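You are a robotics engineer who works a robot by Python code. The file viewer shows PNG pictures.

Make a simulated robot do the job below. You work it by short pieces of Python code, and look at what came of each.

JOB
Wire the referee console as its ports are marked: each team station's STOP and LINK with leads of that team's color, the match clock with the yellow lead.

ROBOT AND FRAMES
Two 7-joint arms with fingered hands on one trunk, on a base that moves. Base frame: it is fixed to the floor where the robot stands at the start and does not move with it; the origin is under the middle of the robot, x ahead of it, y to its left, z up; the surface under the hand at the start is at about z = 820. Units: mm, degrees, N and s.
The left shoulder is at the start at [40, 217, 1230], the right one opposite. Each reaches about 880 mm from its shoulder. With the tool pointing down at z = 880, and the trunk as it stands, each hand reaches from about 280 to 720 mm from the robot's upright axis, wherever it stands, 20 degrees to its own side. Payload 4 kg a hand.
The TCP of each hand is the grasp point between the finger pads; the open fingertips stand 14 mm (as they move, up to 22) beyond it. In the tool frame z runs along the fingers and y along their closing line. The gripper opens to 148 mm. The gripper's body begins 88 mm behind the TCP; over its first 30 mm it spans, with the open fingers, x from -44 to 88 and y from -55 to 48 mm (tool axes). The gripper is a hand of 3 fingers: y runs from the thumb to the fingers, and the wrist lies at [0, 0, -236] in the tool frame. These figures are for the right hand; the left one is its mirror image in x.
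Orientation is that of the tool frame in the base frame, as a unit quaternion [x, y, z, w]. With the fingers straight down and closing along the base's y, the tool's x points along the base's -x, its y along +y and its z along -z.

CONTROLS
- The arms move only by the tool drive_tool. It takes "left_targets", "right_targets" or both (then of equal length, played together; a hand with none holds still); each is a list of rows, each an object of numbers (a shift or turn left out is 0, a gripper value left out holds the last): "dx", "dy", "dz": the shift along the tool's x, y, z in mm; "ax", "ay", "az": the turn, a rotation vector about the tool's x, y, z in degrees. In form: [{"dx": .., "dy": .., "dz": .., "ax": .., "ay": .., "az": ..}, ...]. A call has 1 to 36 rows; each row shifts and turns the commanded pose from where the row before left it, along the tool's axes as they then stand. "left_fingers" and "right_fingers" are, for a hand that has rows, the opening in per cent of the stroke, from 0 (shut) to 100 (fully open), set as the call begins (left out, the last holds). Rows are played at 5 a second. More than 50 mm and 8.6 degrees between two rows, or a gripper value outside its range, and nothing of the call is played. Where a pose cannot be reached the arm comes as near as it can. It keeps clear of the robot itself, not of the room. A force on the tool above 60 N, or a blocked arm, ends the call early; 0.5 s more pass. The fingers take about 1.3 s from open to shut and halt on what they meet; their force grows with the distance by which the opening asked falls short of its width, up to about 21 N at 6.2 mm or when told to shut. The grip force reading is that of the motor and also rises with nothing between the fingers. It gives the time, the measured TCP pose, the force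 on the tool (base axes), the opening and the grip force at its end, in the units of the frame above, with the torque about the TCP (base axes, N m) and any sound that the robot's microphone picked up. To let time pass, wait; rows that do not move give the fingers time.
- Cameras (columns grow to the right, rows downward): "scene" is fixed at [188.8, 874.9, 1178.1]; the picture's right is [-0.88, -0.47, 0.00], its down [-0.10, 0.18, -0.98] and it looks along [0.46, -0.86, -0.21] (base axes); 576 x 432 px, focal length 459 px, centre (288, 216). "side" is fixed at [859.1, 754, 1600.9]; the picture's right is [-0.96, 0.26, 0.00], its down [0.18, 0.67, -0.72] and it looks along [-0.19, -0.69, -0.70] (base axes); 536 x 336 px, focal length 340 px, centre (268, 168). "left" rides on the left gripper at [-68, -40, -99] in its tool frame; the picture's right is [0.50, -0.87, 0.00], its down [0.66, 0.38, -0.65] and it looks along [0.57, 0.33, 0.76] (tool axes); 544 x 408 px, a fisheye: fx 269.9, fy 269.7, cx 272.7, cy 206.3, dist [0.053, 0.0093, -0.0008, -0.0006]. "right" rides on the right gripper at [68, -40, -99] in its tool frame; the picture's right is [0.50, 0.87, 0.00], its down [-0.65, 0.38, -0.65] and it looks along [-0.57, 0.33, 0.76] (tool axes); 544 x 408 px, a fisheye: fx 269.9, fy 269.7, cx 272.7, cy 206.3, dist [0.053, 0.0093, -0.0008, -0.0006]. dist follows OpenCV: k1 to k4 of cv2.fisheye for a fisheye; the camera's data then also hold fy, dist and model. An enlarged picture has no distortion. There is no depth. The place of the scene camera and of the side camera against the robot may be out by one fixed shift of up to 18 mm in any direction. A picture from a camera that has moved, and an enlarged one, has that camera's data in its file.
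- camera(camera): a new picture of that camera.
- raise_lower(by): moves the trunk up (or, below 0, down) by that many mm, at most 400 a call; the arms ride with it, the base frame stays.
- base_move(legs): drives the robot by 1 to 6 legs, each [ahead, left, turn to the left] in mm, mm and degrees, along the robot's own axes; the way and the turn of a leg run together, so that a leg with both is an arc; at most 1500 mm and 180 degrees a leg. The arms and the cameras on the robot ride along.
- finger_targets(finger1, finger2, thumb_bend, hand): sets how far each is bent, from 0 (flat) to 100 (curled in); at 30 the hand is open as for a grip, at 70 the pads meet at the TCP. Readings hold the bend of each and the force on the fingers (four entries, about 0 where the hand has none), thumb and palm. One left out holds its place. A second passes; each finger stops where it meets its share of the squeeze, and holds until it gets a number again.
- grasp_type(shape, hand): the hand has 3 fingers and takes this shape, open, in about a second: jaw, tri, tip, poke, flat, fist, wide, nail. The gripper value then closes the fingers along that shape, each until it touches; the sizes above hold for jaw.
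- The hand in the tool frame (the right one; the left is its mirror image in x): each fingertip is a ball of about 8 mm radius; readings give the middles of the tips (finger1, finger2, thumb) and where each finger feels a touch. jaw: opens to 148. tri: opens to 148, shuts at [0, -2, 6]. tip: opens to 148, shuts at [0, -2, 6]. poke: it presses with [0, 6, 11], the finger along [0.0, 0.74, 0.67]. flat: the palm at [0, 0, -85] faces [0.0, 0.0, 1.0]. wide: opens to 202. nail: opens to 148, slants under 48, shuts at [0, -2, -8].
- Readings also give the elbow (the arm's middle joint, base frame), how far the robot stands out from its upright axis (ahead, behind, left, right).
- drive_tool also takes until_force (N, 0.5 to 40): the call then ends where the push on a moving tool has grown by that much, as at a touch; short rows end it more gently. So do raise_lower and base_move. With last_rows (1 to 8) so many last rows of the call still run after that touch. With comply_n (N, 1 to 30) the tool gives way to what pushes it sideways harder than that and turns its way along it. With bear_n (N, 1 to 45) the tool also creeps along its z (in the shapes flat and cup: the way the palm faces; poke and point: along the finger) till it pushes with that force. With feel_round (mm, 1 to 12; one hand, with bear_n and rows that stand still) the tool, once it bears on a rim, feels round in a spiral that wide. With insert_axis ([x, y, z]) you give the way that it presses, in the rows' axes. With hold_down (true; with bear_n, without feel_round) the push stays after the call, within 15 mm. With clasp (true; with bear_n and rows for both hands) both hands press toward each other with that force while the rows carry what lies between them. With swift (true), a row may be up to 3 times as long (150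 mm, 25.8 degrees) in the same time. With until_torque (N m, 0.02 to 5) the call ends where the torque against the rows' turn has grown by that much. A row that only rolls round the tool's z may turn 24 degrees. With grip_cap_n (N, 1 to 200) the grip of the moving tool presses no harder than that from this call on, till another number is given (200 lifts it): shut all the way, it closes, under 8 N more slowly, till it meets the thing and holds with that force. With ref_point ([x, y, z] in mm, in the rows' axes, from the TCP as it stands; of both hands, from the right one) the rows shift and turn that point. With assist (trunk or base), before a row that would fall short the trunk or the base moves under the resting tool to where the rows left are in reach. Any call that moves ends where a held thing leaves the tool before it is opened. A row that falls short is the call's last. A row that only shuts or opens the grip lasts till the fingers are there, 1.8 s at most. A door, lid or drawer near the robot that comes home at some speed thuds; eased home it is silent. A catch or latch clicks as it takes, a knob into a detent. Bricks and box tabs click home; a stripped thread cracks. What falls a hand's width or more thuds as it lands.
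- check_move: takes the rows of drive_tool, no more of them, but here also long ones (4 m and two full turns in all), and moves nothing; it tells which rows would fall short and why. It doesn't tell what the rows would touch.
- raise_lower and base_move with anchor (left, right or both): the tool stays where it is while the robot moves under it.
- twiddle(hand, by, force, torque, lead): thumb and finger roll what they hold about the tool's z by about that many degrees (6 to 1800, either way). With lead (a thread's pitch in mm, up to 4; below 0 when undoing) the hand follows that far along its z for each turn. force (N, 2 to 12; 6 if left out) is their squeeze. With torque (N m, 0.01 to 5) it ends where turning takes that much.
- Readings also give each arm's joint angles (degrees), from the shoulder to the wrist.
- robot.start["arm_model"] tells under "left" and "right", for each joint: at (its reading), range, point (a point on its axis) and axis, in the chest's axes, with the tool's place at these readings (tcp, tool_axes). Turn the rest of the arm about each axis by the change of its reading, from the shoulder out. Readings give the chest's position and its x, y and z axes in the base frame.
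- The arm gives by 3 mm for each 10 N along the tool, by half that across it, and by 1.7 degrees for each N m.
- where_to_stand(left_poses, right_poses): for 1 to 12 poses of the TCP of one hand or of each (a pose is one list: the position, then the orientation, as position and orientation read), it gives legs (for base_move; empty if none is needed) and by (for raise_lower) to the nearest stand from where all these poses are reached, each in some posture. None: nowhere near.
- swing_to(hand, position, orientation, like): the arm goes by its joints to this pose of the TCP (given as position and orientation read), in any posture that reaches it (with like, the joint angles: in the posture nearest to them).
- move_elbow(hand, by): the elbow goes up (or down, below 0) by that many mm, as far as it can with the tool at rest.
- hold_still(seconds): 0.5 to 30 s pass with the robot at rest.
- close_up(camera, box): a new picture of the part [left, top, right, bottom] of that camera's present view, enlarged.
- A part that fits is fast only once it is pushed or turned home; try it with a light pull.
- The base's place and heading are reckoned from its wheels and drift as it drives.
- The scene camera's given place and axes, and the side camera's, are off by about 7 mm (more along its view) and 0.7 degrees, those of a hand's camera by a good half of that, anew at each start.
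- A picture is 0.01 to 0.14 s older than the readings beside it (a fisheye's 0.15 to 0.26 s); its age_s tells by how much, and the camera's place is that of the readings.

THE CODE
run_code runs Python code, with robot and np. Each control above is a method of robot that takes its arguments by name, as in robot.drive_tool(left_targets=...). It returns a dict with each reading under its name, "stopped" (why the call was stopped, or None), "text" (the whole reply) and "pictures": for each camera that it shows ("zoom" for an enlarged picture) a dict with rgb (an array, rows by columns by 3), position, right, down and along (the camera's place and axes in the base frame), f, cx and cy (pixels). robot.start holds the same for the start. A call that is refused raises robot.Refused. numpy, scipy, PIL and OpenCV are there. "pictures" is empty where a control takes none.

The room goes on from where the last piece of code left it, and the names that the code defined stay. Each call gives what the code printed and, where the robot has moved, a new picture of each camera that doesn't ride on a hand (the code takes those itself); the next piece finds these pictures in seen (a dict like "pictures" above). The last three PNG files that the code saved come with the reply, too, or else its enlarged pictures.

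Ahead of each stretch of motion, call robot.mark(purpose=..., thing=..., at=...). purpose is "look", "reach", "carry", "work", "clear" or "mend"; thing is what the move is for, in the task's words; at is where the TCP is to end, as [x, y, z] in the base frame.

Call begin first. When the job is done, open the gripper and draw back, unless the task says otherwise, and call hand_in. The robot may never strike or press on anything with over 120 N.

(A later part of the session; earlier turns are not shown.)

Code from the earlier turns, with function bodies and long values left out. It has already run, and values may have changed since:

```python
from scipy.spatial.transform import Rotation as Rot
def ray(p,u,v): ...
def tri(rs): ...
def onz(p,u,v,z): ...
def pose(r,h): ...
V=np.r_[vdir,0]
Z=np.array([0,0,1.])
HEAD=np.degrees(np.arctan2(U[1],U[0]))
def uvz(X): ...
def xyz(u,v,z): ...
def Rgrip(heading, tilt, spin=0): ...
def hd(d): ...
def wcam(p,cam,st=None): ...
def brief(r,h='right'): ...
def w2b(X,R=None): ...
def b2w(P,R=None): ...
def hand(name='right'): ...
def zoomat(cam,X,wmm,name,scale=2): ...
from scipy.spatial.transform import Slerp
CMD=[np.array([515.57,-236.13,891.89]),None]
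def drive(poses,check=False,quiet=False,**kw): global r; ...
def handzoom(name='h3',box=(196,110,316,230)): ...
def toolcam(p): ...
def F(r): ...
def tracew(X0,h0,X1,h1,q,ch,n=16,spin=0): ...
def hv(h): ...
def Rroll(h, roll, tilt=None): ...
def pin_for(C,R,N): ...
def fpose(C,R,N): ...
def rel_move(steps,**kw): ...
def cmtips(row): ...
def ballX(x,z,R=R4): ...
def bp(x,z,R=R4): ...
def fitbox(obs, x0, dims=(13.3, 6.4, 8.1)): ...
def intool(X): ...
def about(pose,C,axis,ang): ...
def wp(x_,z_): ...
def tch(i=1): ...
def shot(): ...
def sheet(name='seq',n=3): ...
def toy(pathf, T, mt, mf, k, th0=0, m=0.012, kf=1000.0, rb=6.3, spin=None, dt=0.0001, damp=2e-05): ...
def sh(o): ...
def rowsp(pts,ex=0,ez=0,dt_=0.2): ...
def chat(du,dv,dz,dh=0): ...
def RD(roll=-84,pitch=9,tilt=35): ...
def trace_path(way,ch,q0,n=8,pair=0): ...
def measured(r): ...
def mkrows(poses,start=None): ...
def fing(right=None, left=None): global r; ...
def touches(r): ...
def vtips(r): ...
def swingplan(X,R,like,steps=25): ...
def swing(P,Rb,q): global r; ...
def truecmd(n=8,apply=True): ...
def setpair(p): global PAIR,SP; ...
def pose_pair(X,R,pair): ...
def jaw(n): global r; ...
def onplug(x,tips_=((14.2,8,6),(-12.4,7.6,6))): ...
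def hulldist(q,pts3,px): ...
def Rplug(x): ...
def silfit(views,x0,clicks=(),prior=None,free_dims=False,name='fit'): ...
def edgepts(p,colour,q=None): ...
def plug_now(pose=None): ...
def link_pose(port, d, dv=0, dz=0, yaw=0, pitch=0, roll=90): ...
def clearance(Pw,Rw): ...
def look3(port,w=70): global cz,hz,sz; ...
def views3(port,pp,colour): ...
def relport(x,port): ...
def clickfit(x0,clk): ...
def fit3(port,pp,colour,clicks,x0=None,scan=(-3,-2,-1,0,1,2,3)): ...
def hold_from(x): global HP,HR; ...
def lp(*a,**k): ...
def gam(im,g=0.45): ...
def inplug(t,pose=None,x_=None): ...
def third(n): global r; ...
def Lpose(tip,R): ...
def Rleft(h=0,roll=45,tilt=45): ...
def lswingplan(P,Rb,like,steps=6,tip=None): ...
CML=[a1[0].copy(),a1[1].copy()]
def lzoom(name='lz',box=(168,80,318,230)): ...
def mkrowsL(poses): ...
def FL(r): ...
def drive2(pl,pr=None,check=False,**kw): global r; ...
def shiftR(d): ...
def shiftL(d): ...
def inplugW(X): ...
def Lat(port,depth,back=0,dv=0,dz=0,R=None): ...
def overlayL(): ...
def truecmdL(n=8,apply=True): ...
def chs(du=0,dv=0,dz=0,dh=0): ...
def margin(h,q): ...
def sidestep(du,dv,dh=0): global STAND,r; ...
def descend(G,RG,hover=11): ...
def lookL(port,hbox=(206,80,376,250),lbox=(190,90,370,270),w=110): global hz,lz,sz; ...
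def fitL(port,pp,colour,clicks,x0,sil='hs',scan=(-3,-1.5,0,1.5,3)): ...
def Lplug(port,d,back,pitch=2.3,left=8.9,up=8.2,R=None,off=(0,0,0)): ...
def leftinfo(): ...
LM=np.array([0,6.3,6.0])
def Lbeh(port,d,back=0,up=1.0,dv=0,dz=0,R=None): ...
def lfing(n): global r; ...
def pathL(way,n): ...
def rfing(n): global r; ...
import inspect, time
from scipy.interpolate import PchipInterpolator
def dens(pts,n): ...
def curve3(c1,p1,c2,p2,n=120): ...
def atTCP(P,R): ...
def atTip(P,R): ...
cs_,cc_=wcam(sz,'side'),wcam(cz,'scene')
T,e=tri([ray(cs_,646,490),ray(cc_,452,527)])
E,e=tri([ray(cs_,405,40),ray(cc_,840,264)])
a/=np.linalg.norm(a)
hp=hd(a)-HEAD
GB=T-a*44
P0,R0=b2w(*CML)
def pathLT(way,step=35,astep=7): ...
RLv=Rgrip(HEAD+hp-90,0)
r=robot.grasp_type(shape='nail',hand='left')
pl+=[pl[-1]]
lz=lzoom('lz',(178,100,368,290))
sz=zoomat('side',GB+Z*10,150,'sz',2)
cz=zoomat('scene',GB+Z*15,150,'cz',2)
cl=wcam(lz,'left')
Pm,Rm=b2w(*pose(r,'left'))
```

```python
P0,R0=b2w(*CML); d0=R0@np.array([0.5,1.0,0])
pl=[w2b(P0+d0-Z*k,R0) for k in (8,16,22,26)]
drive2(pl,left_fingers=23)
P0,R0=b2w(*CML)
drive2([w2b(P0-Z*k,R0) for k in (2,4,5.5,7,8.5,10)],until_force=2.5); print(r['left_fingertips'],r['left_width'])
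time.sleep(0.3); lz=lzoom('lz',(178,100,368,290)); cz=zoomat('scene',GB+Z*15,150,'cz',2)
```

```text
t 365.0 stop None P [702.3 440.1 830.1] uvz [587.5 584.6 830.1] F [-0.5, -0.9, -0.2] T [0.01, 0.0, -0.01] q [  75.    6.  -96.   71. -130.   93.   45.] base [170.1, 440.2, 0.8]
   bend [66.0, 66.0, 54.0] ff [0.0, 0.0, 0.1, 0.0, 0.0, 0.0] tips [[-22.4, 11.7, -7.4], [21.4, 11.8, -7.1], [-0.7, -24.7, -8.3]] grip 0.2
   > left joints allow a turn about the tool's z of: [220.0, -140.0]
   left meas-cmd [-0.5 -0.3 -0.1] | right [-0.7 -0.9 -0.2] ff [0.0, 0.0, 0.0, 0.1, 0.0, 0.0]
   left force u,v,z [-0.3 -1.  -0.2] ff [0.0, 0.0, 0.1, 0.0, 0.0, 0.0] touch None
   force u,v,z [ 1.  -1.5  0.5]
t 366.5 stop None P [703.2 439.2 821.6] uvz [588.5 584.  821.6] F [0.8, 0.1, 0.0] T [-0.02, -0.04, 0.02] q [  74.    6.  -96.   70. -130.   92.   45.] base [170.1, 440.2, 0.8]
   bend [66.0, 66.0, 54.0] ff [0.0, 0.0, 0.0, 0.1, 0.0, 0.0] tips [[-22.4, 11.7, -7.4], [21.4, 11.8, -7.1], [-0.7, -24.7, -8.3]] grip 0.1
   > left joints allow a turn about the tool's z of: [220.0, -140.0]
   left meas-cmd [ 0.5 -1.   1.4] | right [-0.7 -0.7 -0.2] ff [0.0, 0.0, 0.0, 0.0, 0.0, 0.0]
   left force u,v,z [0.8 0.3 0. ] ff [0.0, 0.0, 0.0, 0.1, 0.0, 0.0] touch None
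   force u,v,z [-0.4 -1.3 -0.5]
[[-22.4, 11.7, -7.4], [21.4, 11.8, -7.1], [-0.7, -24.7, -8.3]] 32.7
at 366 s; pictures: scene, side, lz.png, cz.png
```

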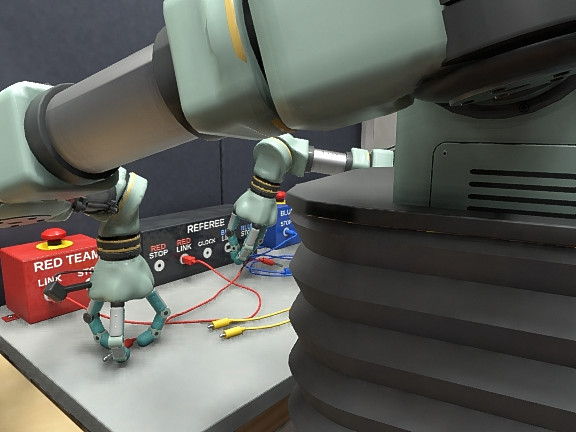

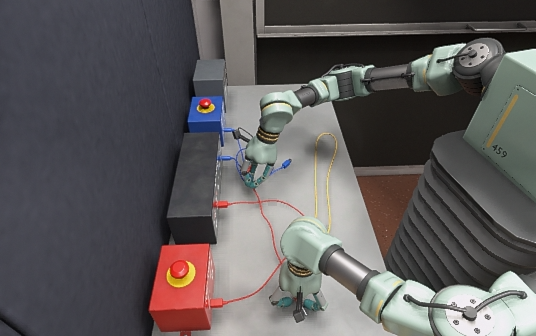

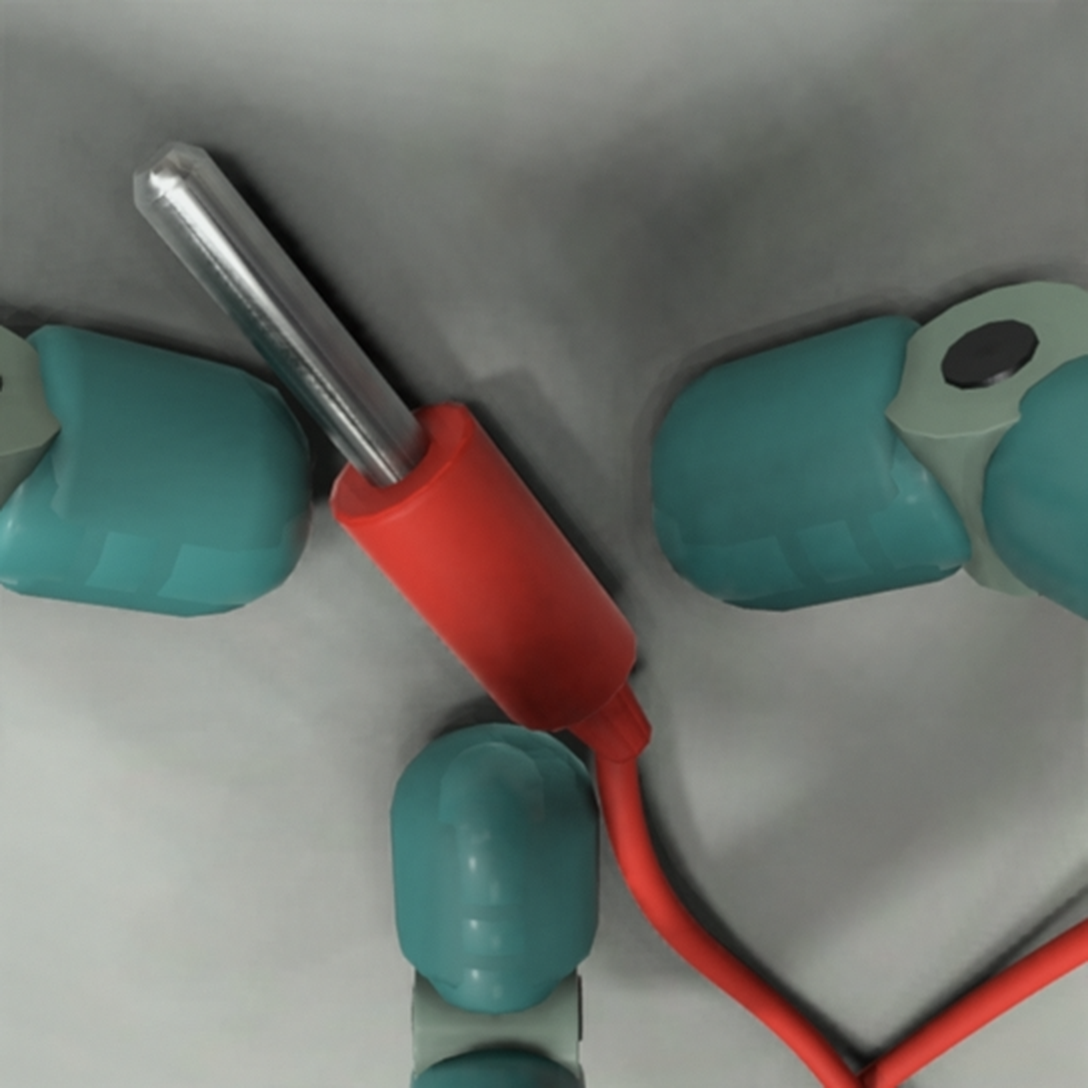

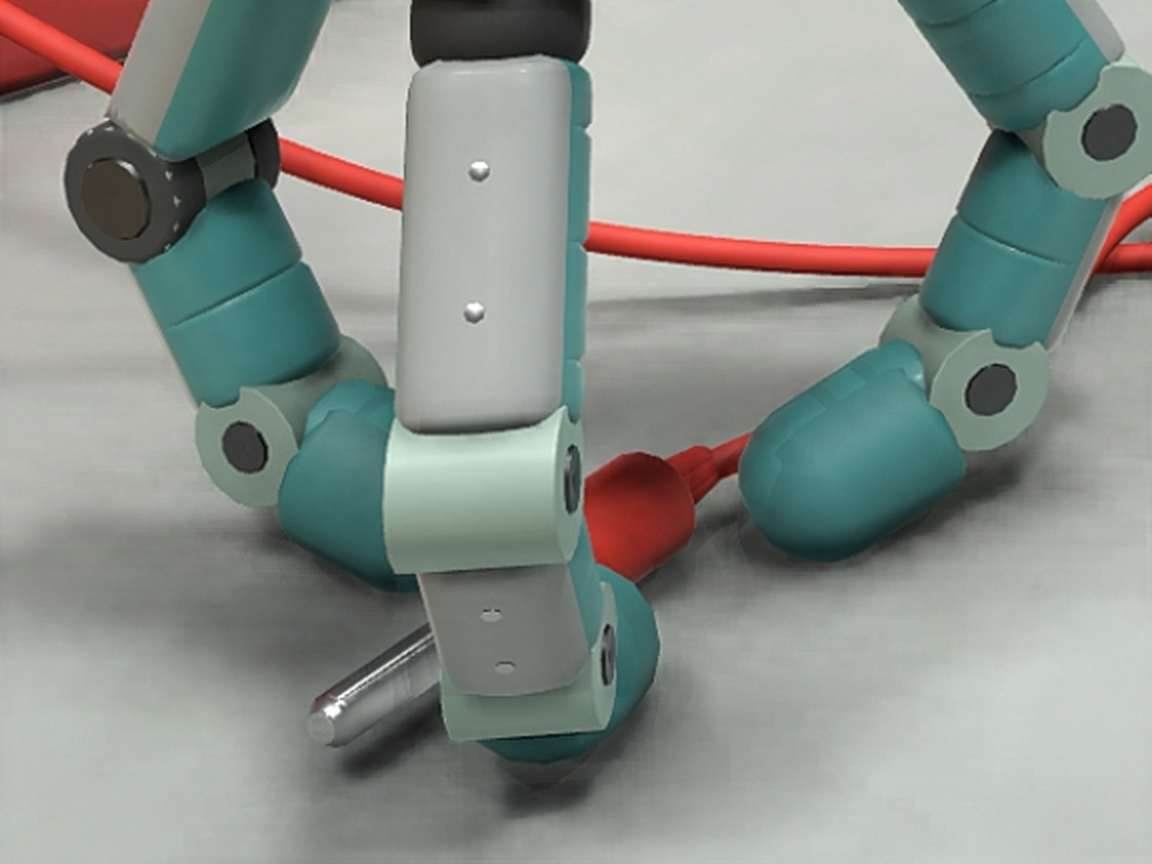

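```python
z=[dict(dx=0,dy=0,dz=0)]
r=robot.drive_tool(left_targets=z*3,bear_n=3); brief(r,'left'); FL(r)
r=robot.drive_tool(left_targets=z*3,left_fingers=0,bear_n=3); brief(r,'left'); FL(r); print(r['left_width'])
CML[:]=list(pose(r,'left')); truecmdL()
time.sleep(0.3); lz=lzoom('lz',(178,100,368,290)); cz=zoomat('scene',GB+Z*15,150,'cz',2)
```

```text
t 367.3 stop None P [703.2 440.4 820.8] uvz [588.3 585.1 820.8] F [-0.1, 0.6, 3.2] T [0.01, 0.01, -0.02] q [  74.    6.  -96.   70. -130.   92.   45.] base [170.1, 440.2, 0.8]
   bend [66.0, 66.0, 54.0] ff [1.1, 1.3, 0.0, 0.0, 1.7, 0.0] tips [[-22.4, 11.7, -7.4], [21.4, 11.8, -7.1], [-0.7, -24.7, -8.3]] grip 0.1
   > left_touch: [[-16.4, 10.9, -0.1], [17.6, 8.2, 0.2], [1.3, -22.9, 0.0]]
   > left joints allow a turn about the tool's z of: [220.0, -140.0]
   left force u,v,z [0.3 0.3 1. ] ff [1.1, 1.3, 0.0, 0.0, 1.7, 0.0] touch [[-16.4, 10.9, -0.1], [17.6, 8.2, 0.2], [1.3, -22.9, 0.0]]
t 368.5 stop None P [704.2 440.4 817.6] uvz [589.3 585.3 817.6] F [0.4, -0.6, 0.3] T [0.01, -0.01, -0.01] q [  74.    6.  -96.   70. -130.   92.   45.] base [170.1, 440.2, 0.8]
   bend [75.0, 74.0, 58.0] ff [8.2, 11.3, 0.0, 0.0, 14.4, 0.0] tips [[-8.5, 5.9, -11.9], [9.0, 8.8, -10.6], [-0.3, -17.2, -10.2]] grip 15.1
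   > left_touch: [[-6.2, 0.8, -9.4], [6.0, 3.7, -11.2], [-0.8, -12.4, -10.5]]
   > left joints allow a turn about the tool's z of: [220.0, -140.0]
   left force u,v,z [0.3 0.2 3.2] ff [8.2, 11.3, 0.0, 0.0, 14.4, 0.0] touch [[-6.2, 0.8, -9.4], [6.0, 3.7, -11.2], [-0.8, -12.4, -10.5]]
18.7
   true left cmd - CML [-1.5 -1.3  0.7] sd 0.23
at 369 s; pictures: scene, side, lz.png, cz.png
```

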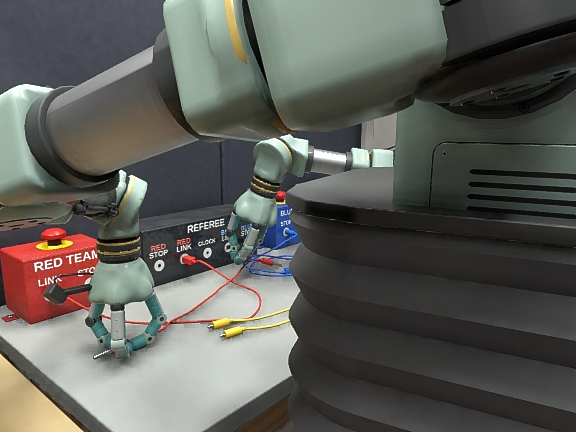

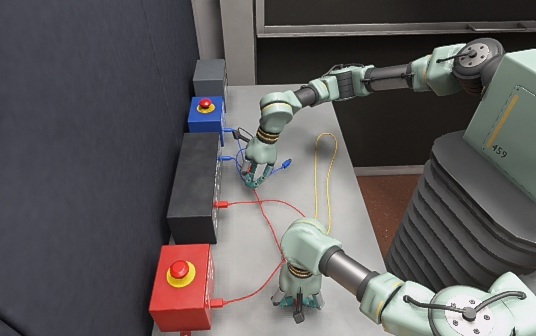

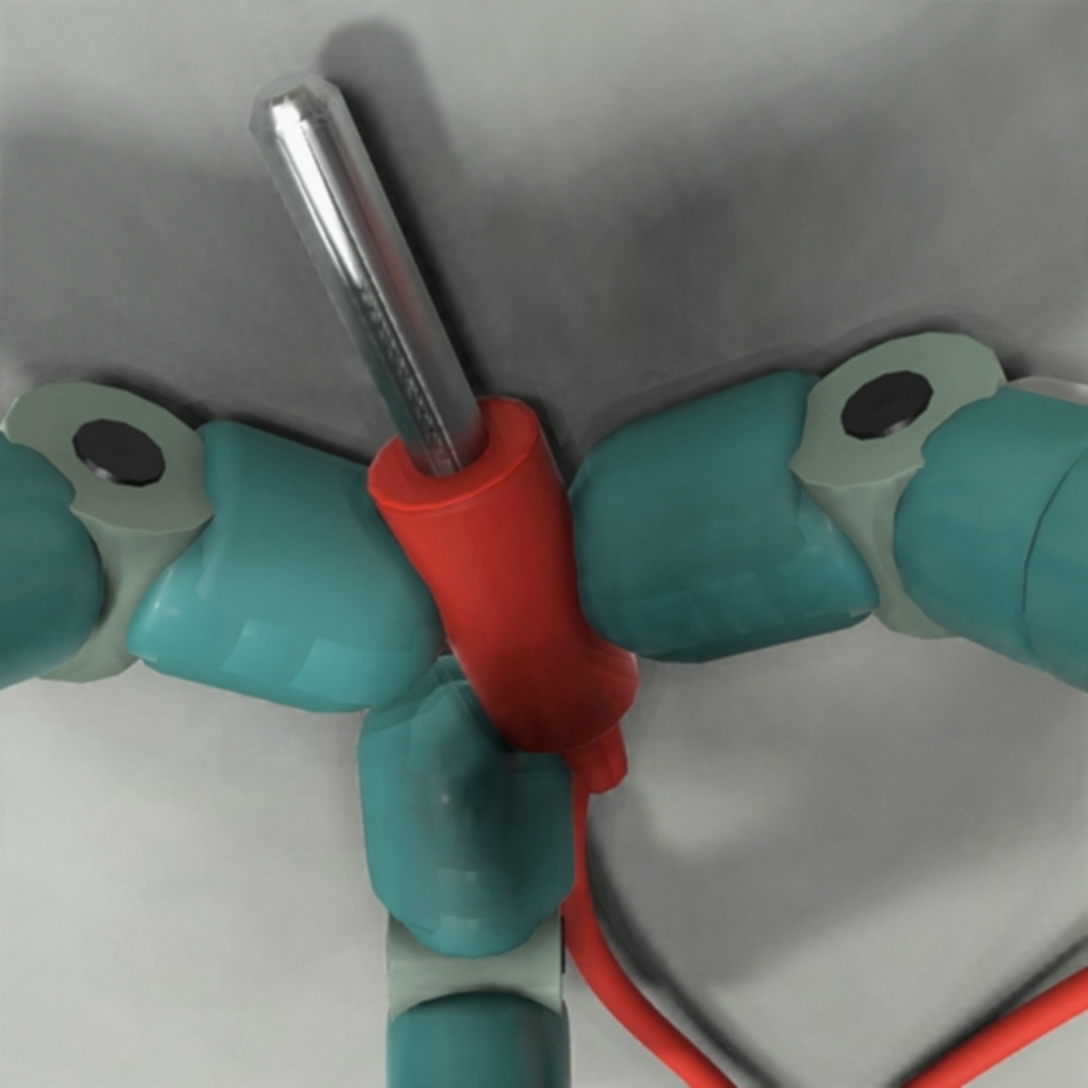

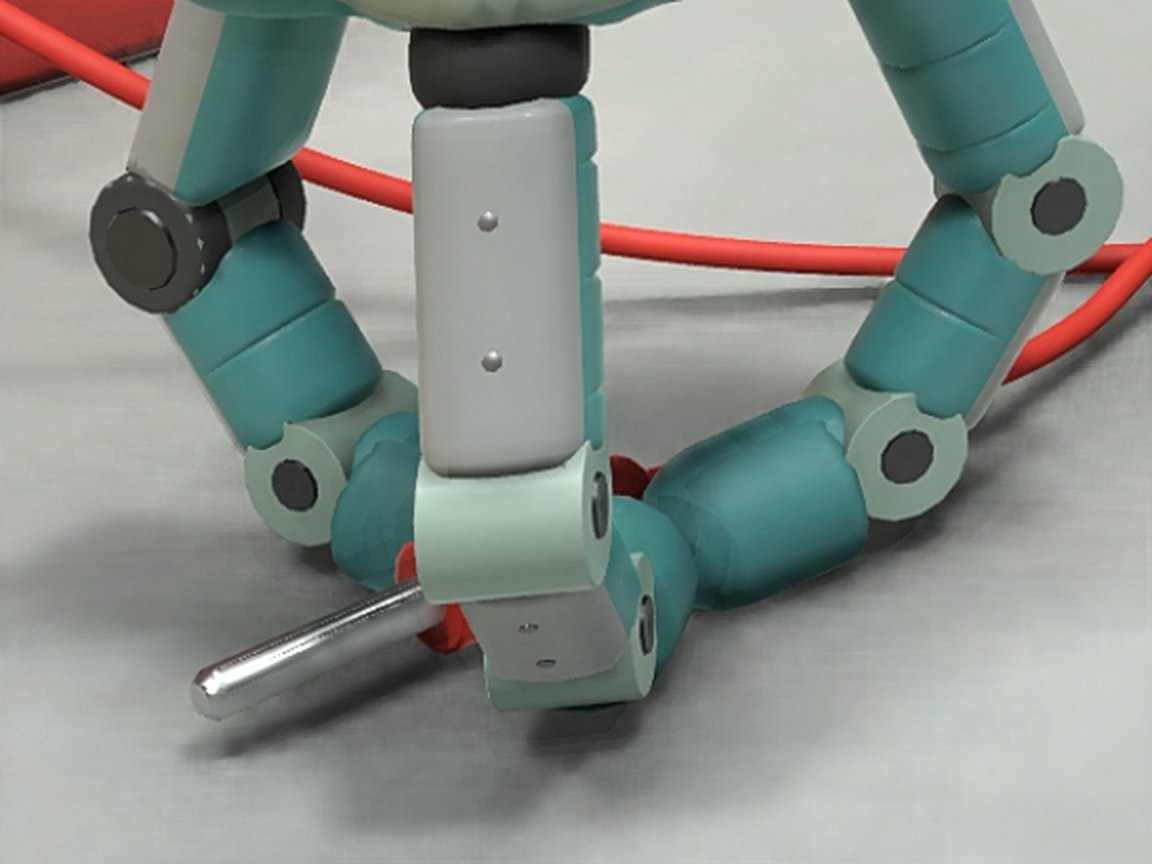

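```python
robot.mark(purpose='work',thing='red STOP lead: draw it free of the blue cords',at=list(map(float,w2b(xyz(575,740,850)))))
P0,R0=b2w(*CML)
drive2([w2b(P0+d,R0) for d in (Z*6,Z*14+V*3,Z*22+V*9,Z*26+V*18)])
P0,R0=b2w(*CML)
drive2([w2b(P0+xyz(-0.12,1,0.08)*k,R0) for k in np.arange(5,71,5)],until_force=4.5)
time.sleep(0.3); hz=handzoom('hz',(250,20,520,260)); kc=zoomat('scene',xyz(690,215,850),170,'b',2); lz=lzoom('lz',(178,100,368,290))
```

```text
t 370.1 stop None P [707.7 458.2 844.9] uvz [588.7 603.5 844.9] F [-0.4, -1.0, -0.8] T [0.0, 0.0, 0.03] q [  77.    9.  -96.   73. -129.   94.   45.] base [170.1, 440.2, 0.8]
   bend [75.0, 74.0, 58.0] ff [8.3, 11.6, 0.0, 0.0, 14.3, 0.0] tips [[-7.0, 7.2, -10.6], [7.7, 8.9, -10.0], [-0.1, -17.5, -7.6]] grip 14.1
   > left_touch: [[-5.5, 1.0, -6.5], [5.7, 4.1, -8.5], [-1.1, -12.0, -8.5]]
   > left joints allow a turn about the tool's z of: [220.0, -140.0]
   left meas-cmd [1.  1.4 0.6] | right [-0.7 -0.7 -0.2] ff [0.0, 0.0, 0.1, 0.1, 0.0, 0.0]
   left force u,v,z [-0.2 -1.1 -0.8] ff [8.3, 11.6, 0.0, 0.0, 14.3, 0.0] touch [[-5.5, 1.0, -6.5], [5.7, 4.1, -8.5], [-1.1, -12.0, -8.5]]
   force u,v,z [-0.1 -1.  -0.2]
t 373.2 stop stopped in row 13 (left hand): the force on the tool changed by as much as was asked; the commanded pose now lies on the row's line, as far along as the tool got P [711.3 507.5 848.9] uvz [581.3 652.3 848.9] F [0.1, -2.1, 0.3] T [0.05, 0.01, 0.02] q [  78.   16.  -96.   78. -128.   93.   42.] base [170.1, 440.2, 0.8]
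   bend [75.0, 74.0, 59.0] ff [28.4, 23.2, 0.1, 0.0, 21.4, 0.0] tips [[-4.8, 7.8, -10.8], [6.2, 8.0, -11.1], [-1.0, -15.4, -8.2]] grip 21.4
   > left_touch: [[-1.0, 4.6, -6.9], [3.9, 6.8, -7.0], [0.2, -10.6, -8.2]]
   > left joints allow a turn about the tool's z of: [220.0, -150.0]
   > stopped in row 13 (left hand): the force on the tool changed by as much as was asked; the commanded pose now lies on the row's line, as far along as the tool got
   left meas-cmd [  1.9 -19.7  -1. ] | right [-0.7 -0.6 -0.2] ff [0.0, 0.0, 0.0, 0.0, 0.0, 0.1]
   left force u,v,z [ 0.6 -2.   0.3] ff [28.4, 23.2, 0.1, 0.0, 21.4, 0.0] touch [[-1.0, 4.6, -6.9], [3.9, 6.8, -7.0], [0.2, -10.6, -8.2]]
   force u,v,z [-0.3  0.   1.1]
at 373 s; pictures: scene, side, hz.png, b.png, lz.png
```

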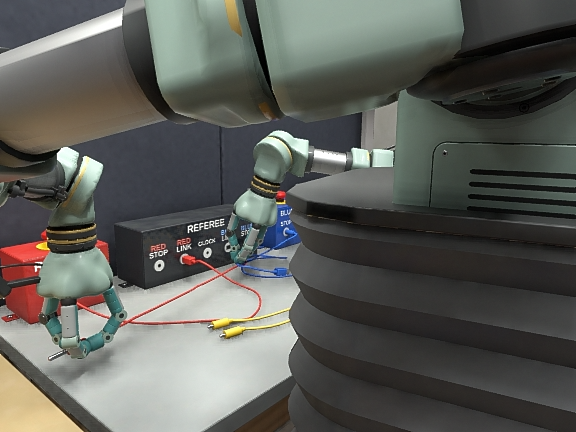

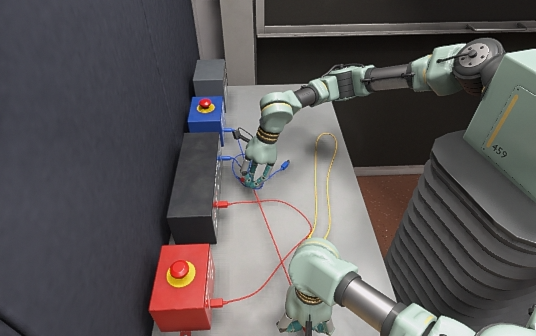

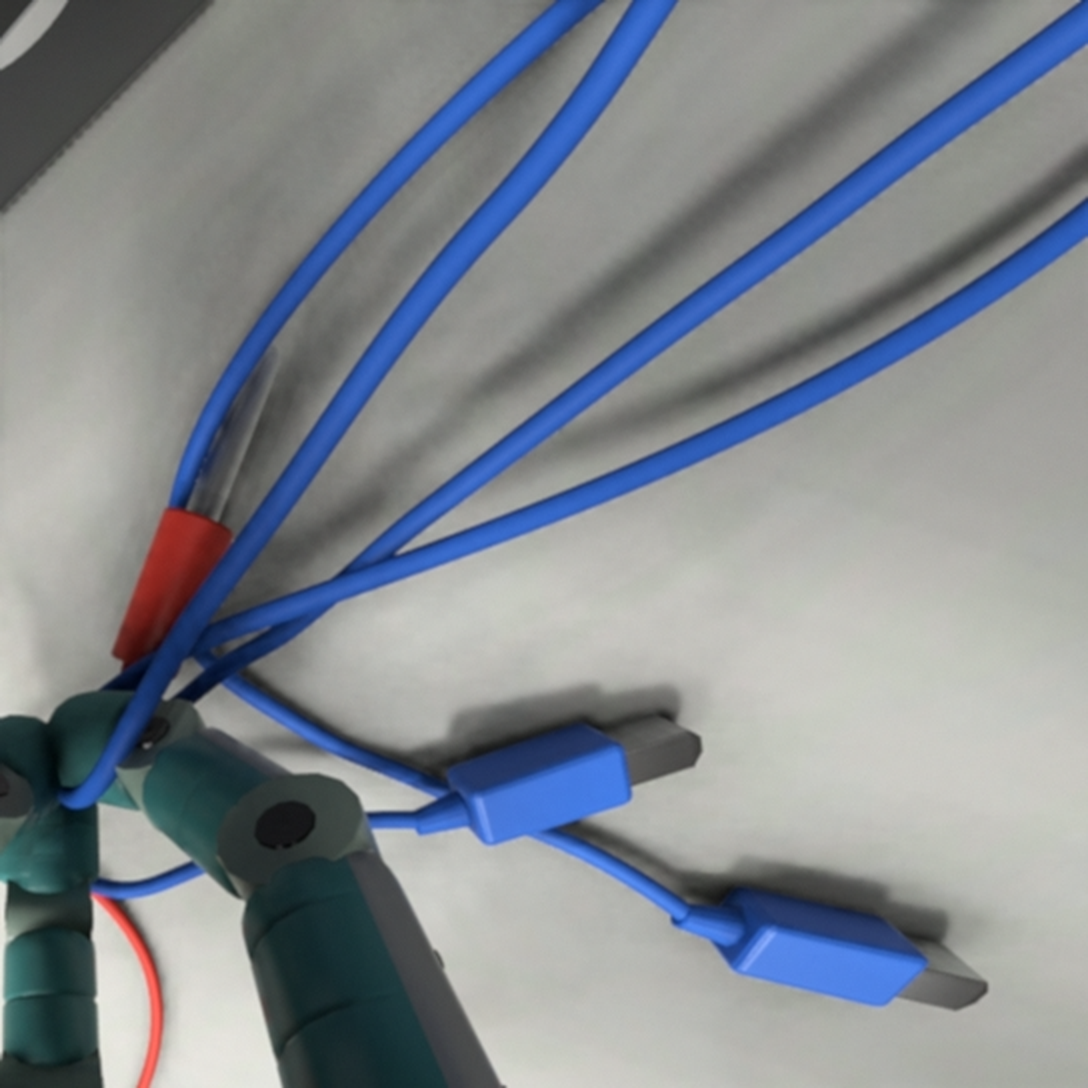

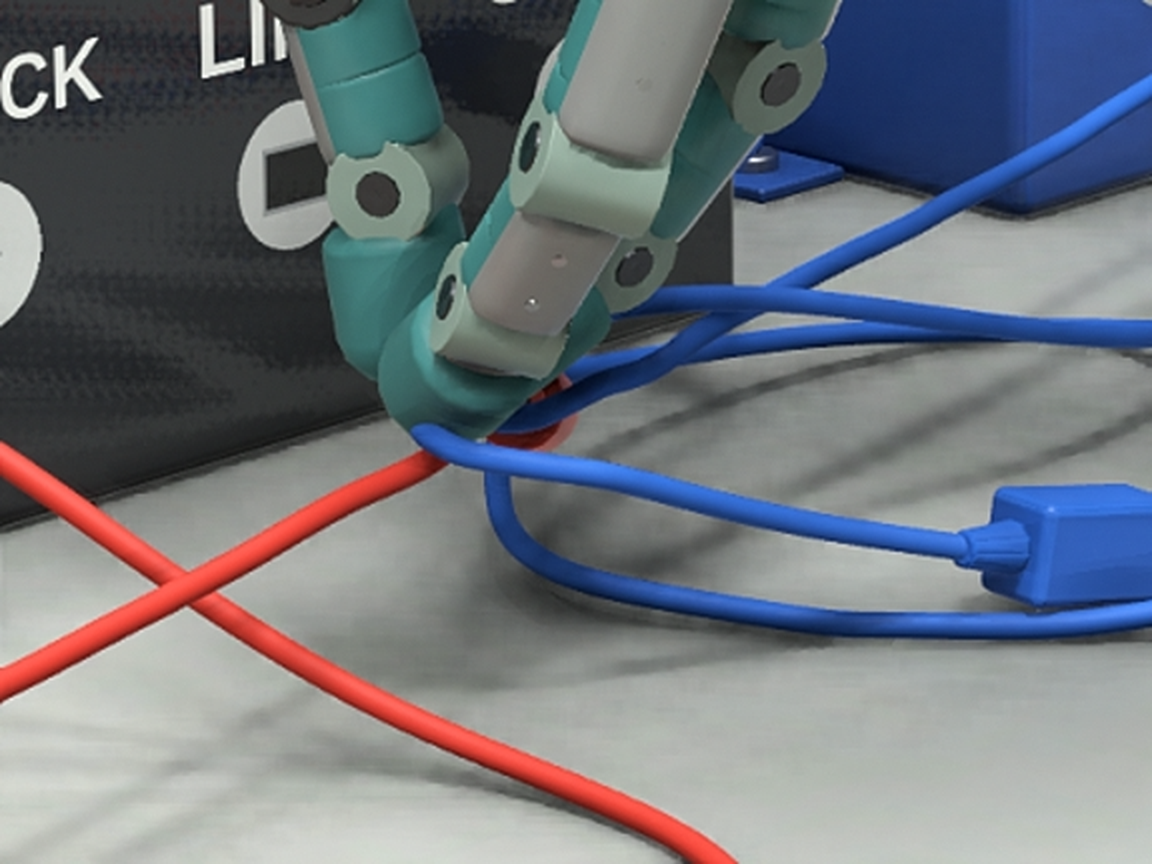

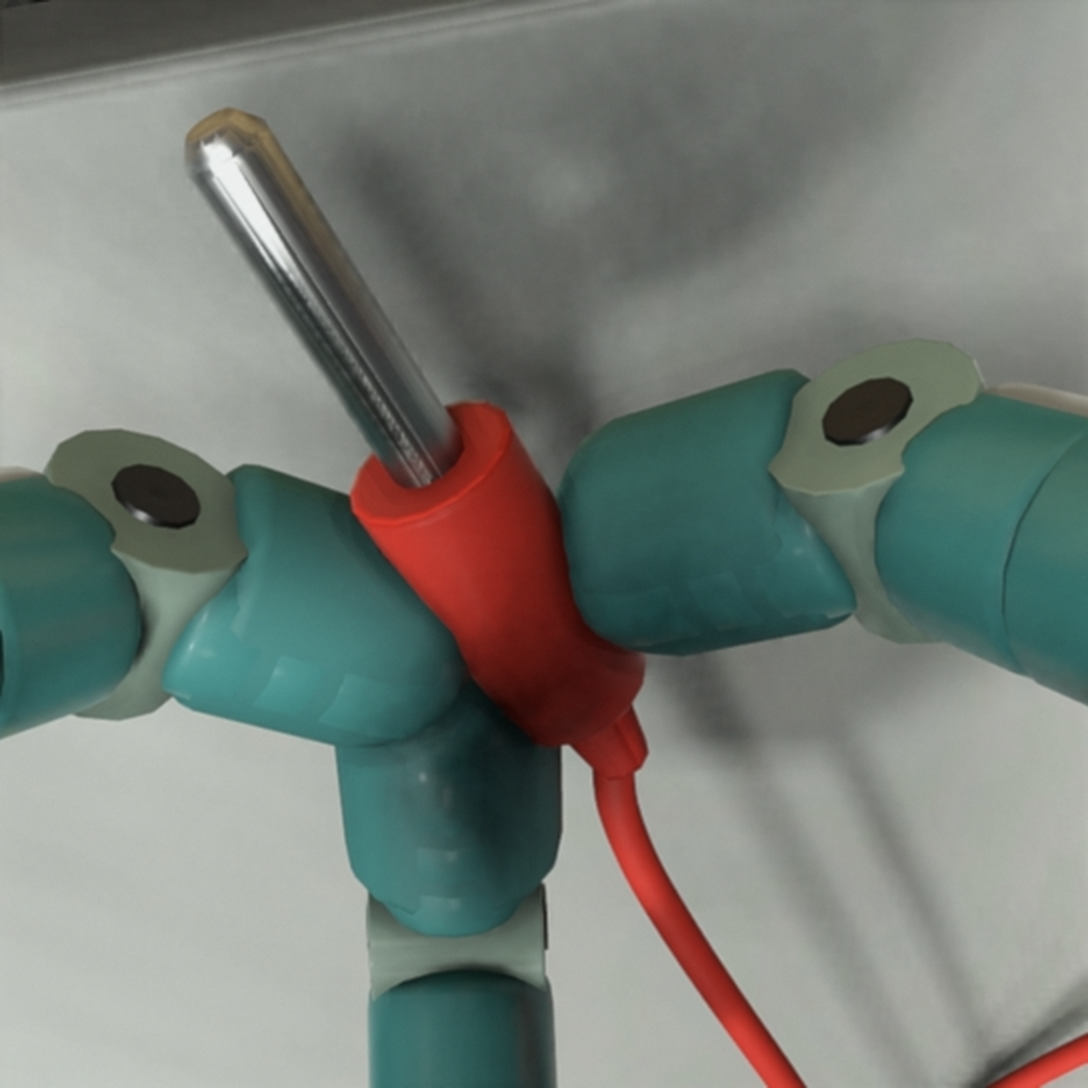

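```python
hz=handzoom('hz',(250,110,370,230)); kc=zoomat('scene',xyz(690,228,855),70,'b',2); ks=zoomat('side',xyz(695,220,855),110,'a',2)
```

```text
at 373 s; pictures: hz.png, b.png, a.png
```

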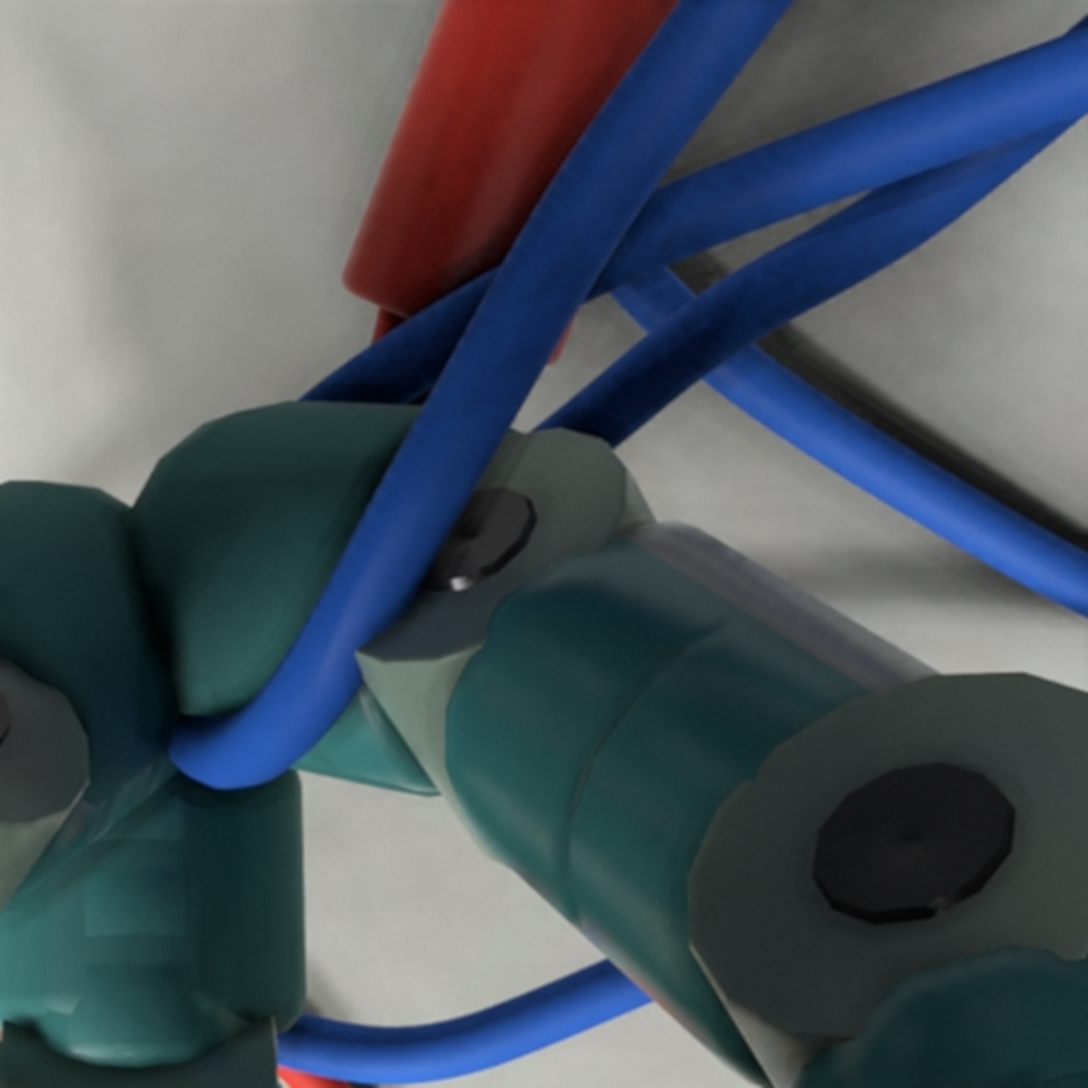

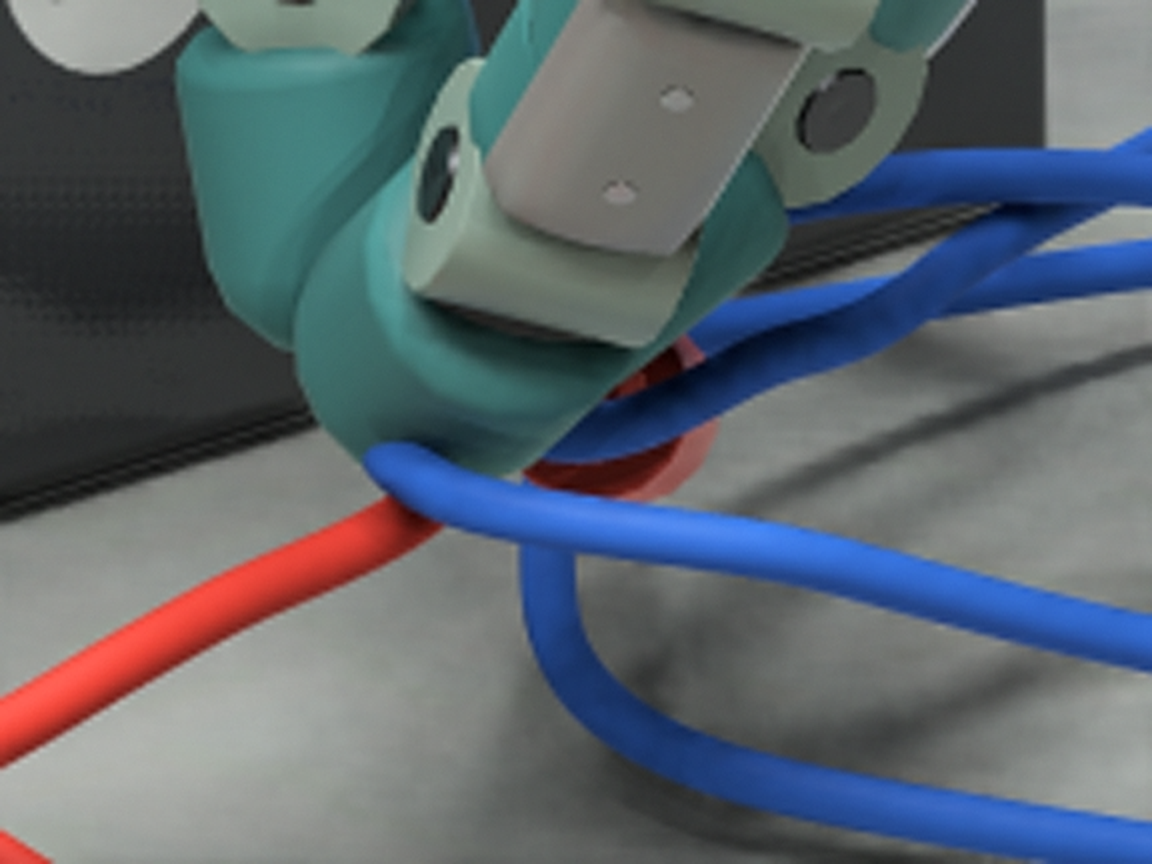

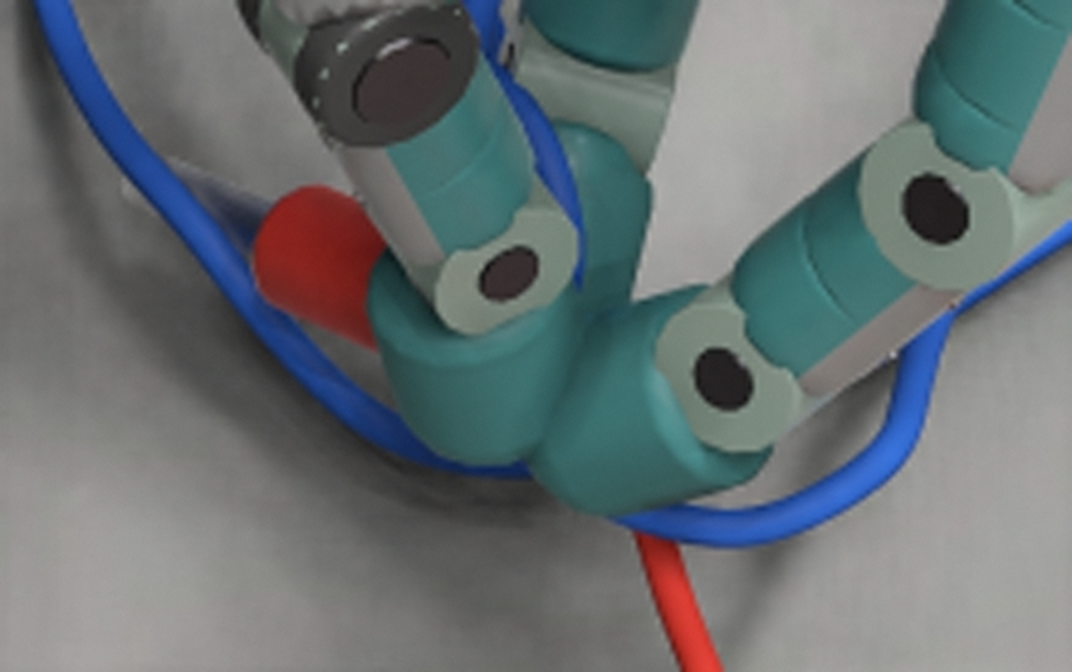

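```python
robot.mark(purpose='clear',thing='blue STOP cord',at=list(map(float,w2b(xyz(650,235,950)))))
truecmd()
P0,R0=b2w(*CMD)
ps=[w2b(P0+d,R0) for d in (xyz(0,-2,0),xyz(0,-2,0),xyz(-3,-2,3),xyz(-9,-2,12),xyz(-16,-2,28),xyz(-24,-2,48),xyz(-30,-2,64),xyz(-32,-2,70))]
drive(ps,right_fingers=30); F(r); FL(r)
time.sleep(0.3); hand('c'); kc=zoomat('scene',xyz(690,225,850),150,'b',2); ks=zoomat('side',xyz(695,215,850),170,'a',2)
```

```text
true cmd - CMD [-1.4 -0.1 -0.4] sd 0.24
t 375.4 stop None P [696.9  96.4 944.4] uvz [658.3 248.3 944.4] F [0.4, 0.5, -0.4] T [-0.04, 0.0, 0.01] q [  47.   58.  -42.  109. -149.  104.   -7.] base [170.1, 440.2, 0.8]
   bend [58.0, 58.0, 58.0] ff [0.1, 0.0, 0.0, 0.1, 0.0, 0.0] tips [[25.8, 16.6, 5.3], [-26.4, 14.9, 6.3], [-0.2, -31.1, 6.0]] grip 0.0
   > left_touch: [[-1.9, 3.4, -6.4], [2.7, 6.5, -7.3], [-0.6, -12.3, -8.6]]
   > right joints allow a turn about the tool's z of: [190.0, -180.0]
   pinch uvz [651.9 230.5 935.2] meas-cmd [ 0.1 -0.2 -1.4] rot [ 0.1 -0.  -0. ]
   force u,v,z [ 0.3  0.6 -0.4]
   left force u,v,z [ 0.1 -0.3  0.1] ff [28.3, 23.8, 0.0, 0.0, 24.1, 0.0] touch [[-1.9, 3.4, -6.4], [2.7, 6.5, -7.3], [-0.6, -12.3, -8.6]]
at 375 s; pictures: scene, side, c.png, b.png, a.png
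```

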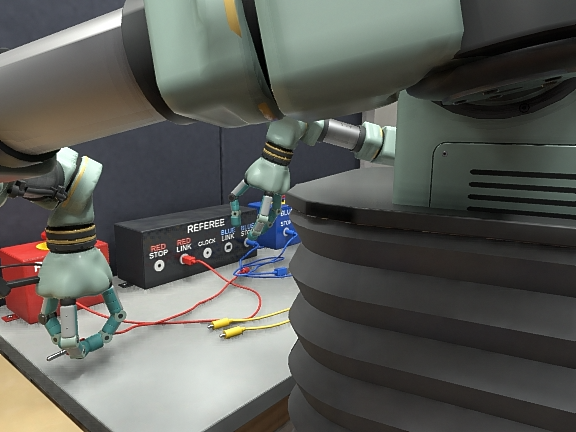

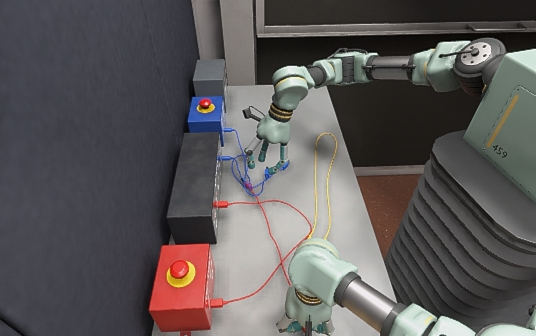

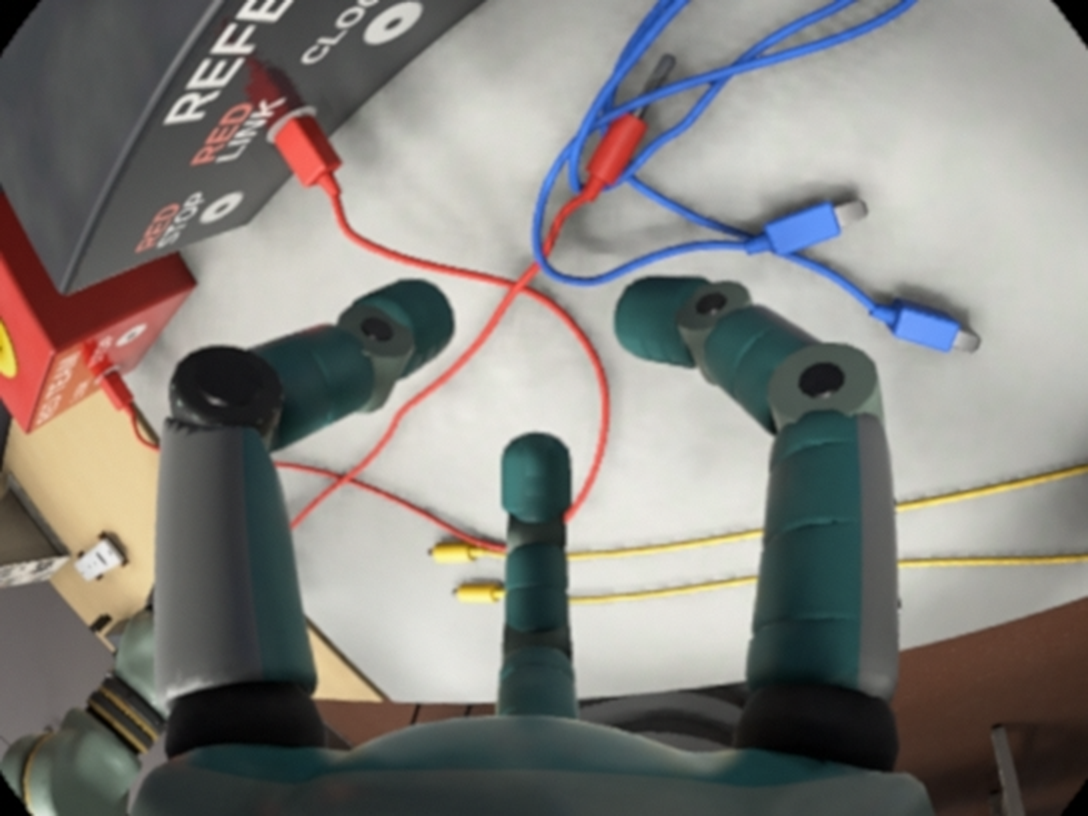

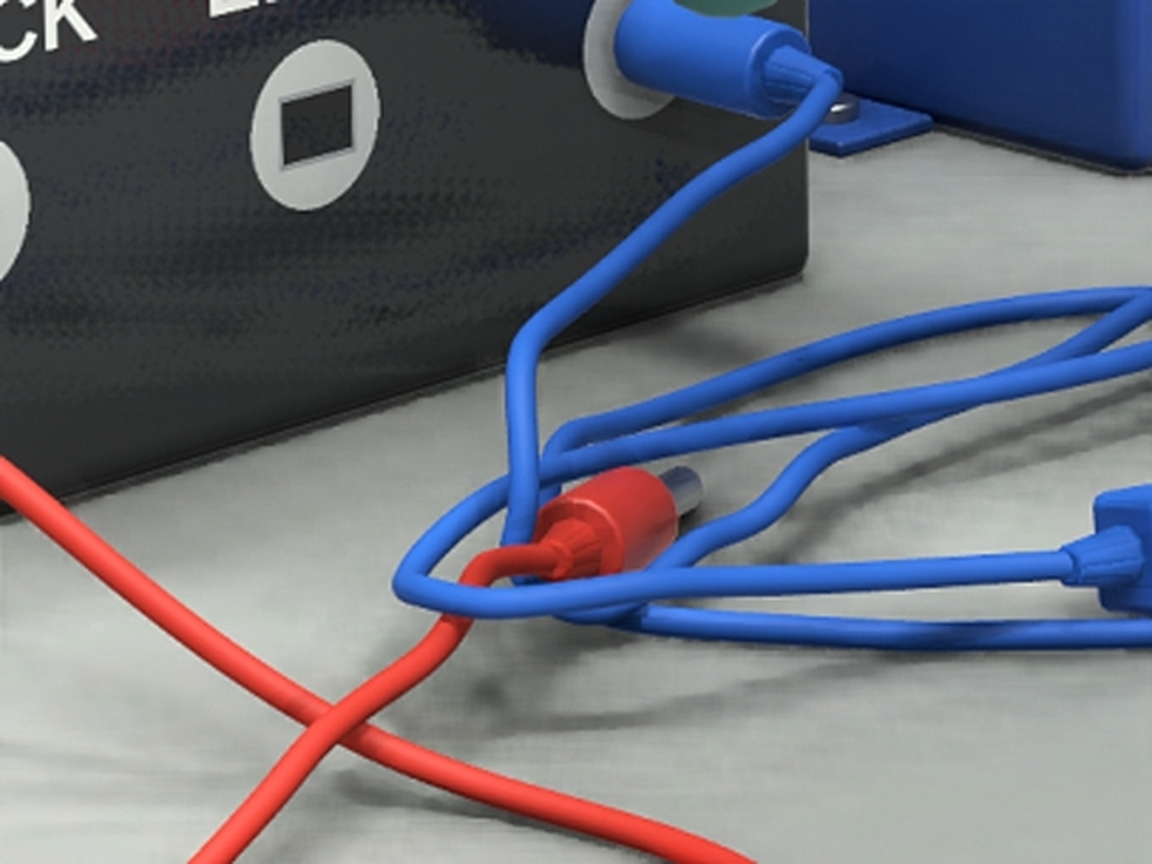

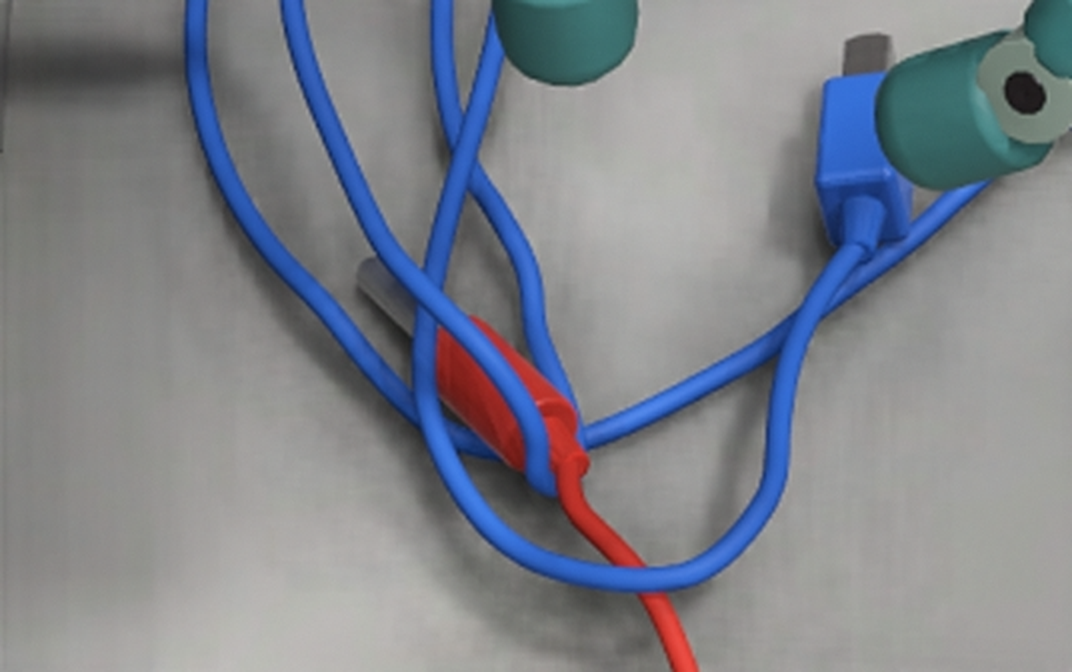

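```python
robot.mark(purpose='work',thing='red STOP lead: draw it free of the blue cords',at=list(map(float,w2b(xyz(540,760,890)))))
truecmdL(); P0,R0=b2w(*CML)
pl=[w2b(P0+xyz(-0.35,1,0.35)*k,R0) for k in np.arange(5,91,5)]
drive2(pl,check=True)
drive2(pl,until_force=4.5)
time.sleep(0.3); hand('c'); kc=zoomat('scene',xyz(680,245,850),200,'b',2); ks=zoomat('side',xyz(680,245,850),220,'a',2)
```

```text
true left cmd - CML [ 0.9  0.9 -0.8] sd 0.27
check: every row is in reach
left fingertips at the last pose, as now bent (base frame): [[693.0, 607.0, 890.0], [693.0, 595.0, 890.0], [716.0, 606.0, 887.0]]
t 379.9 stop None P [700.9 604.1 880.3] uvz [549.8 744.3 880.3] F [-0.4, -0.7, -0.2] T [0.03, 0.04, 0.01] q [  81.   30.  -97.   89. -126.   94.   38.] base [170.1, 440.2, 0.8]
   bend [75.0, 74.0, 59.0] ff [27.5, 21.8, 0.0, 0.1, 25.5, 0.0] tips [[-5.4, 7.5, -10.6], [5.6, 8.6, -10.2], [-1.0, -15.4, -8.2]] grip 21.0
   > left_touch: [[-1.8, 4.0, -6.0], [4.0, 5.8, -8.4], [-1.8, -12.9, -8.0]]
   > left joints allow a turn about the tool's z of: [220.0, -160.0]
   left meas-cmd [-1.   1.   0.7] | right [ 0.1 -0.4 -1.1] ff [0.1, 0.0, 0.0, 0.0, 0.1, 0.0]
   left force u,v,z [-0.2 -0.8 -0.2] ff [27.5, 21.8, 0.0, 0.1, 25.5, 0.0] touch [[-1.8, 4.0, -6.0], [4.0, 5.8, -8.4], [-1.8, -12.9, -8.0]]
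   force u,v,z [ 1.  -0.3 -0.4]
at 380 s; pictures: scene, side, c.png, b.png, a.png
```

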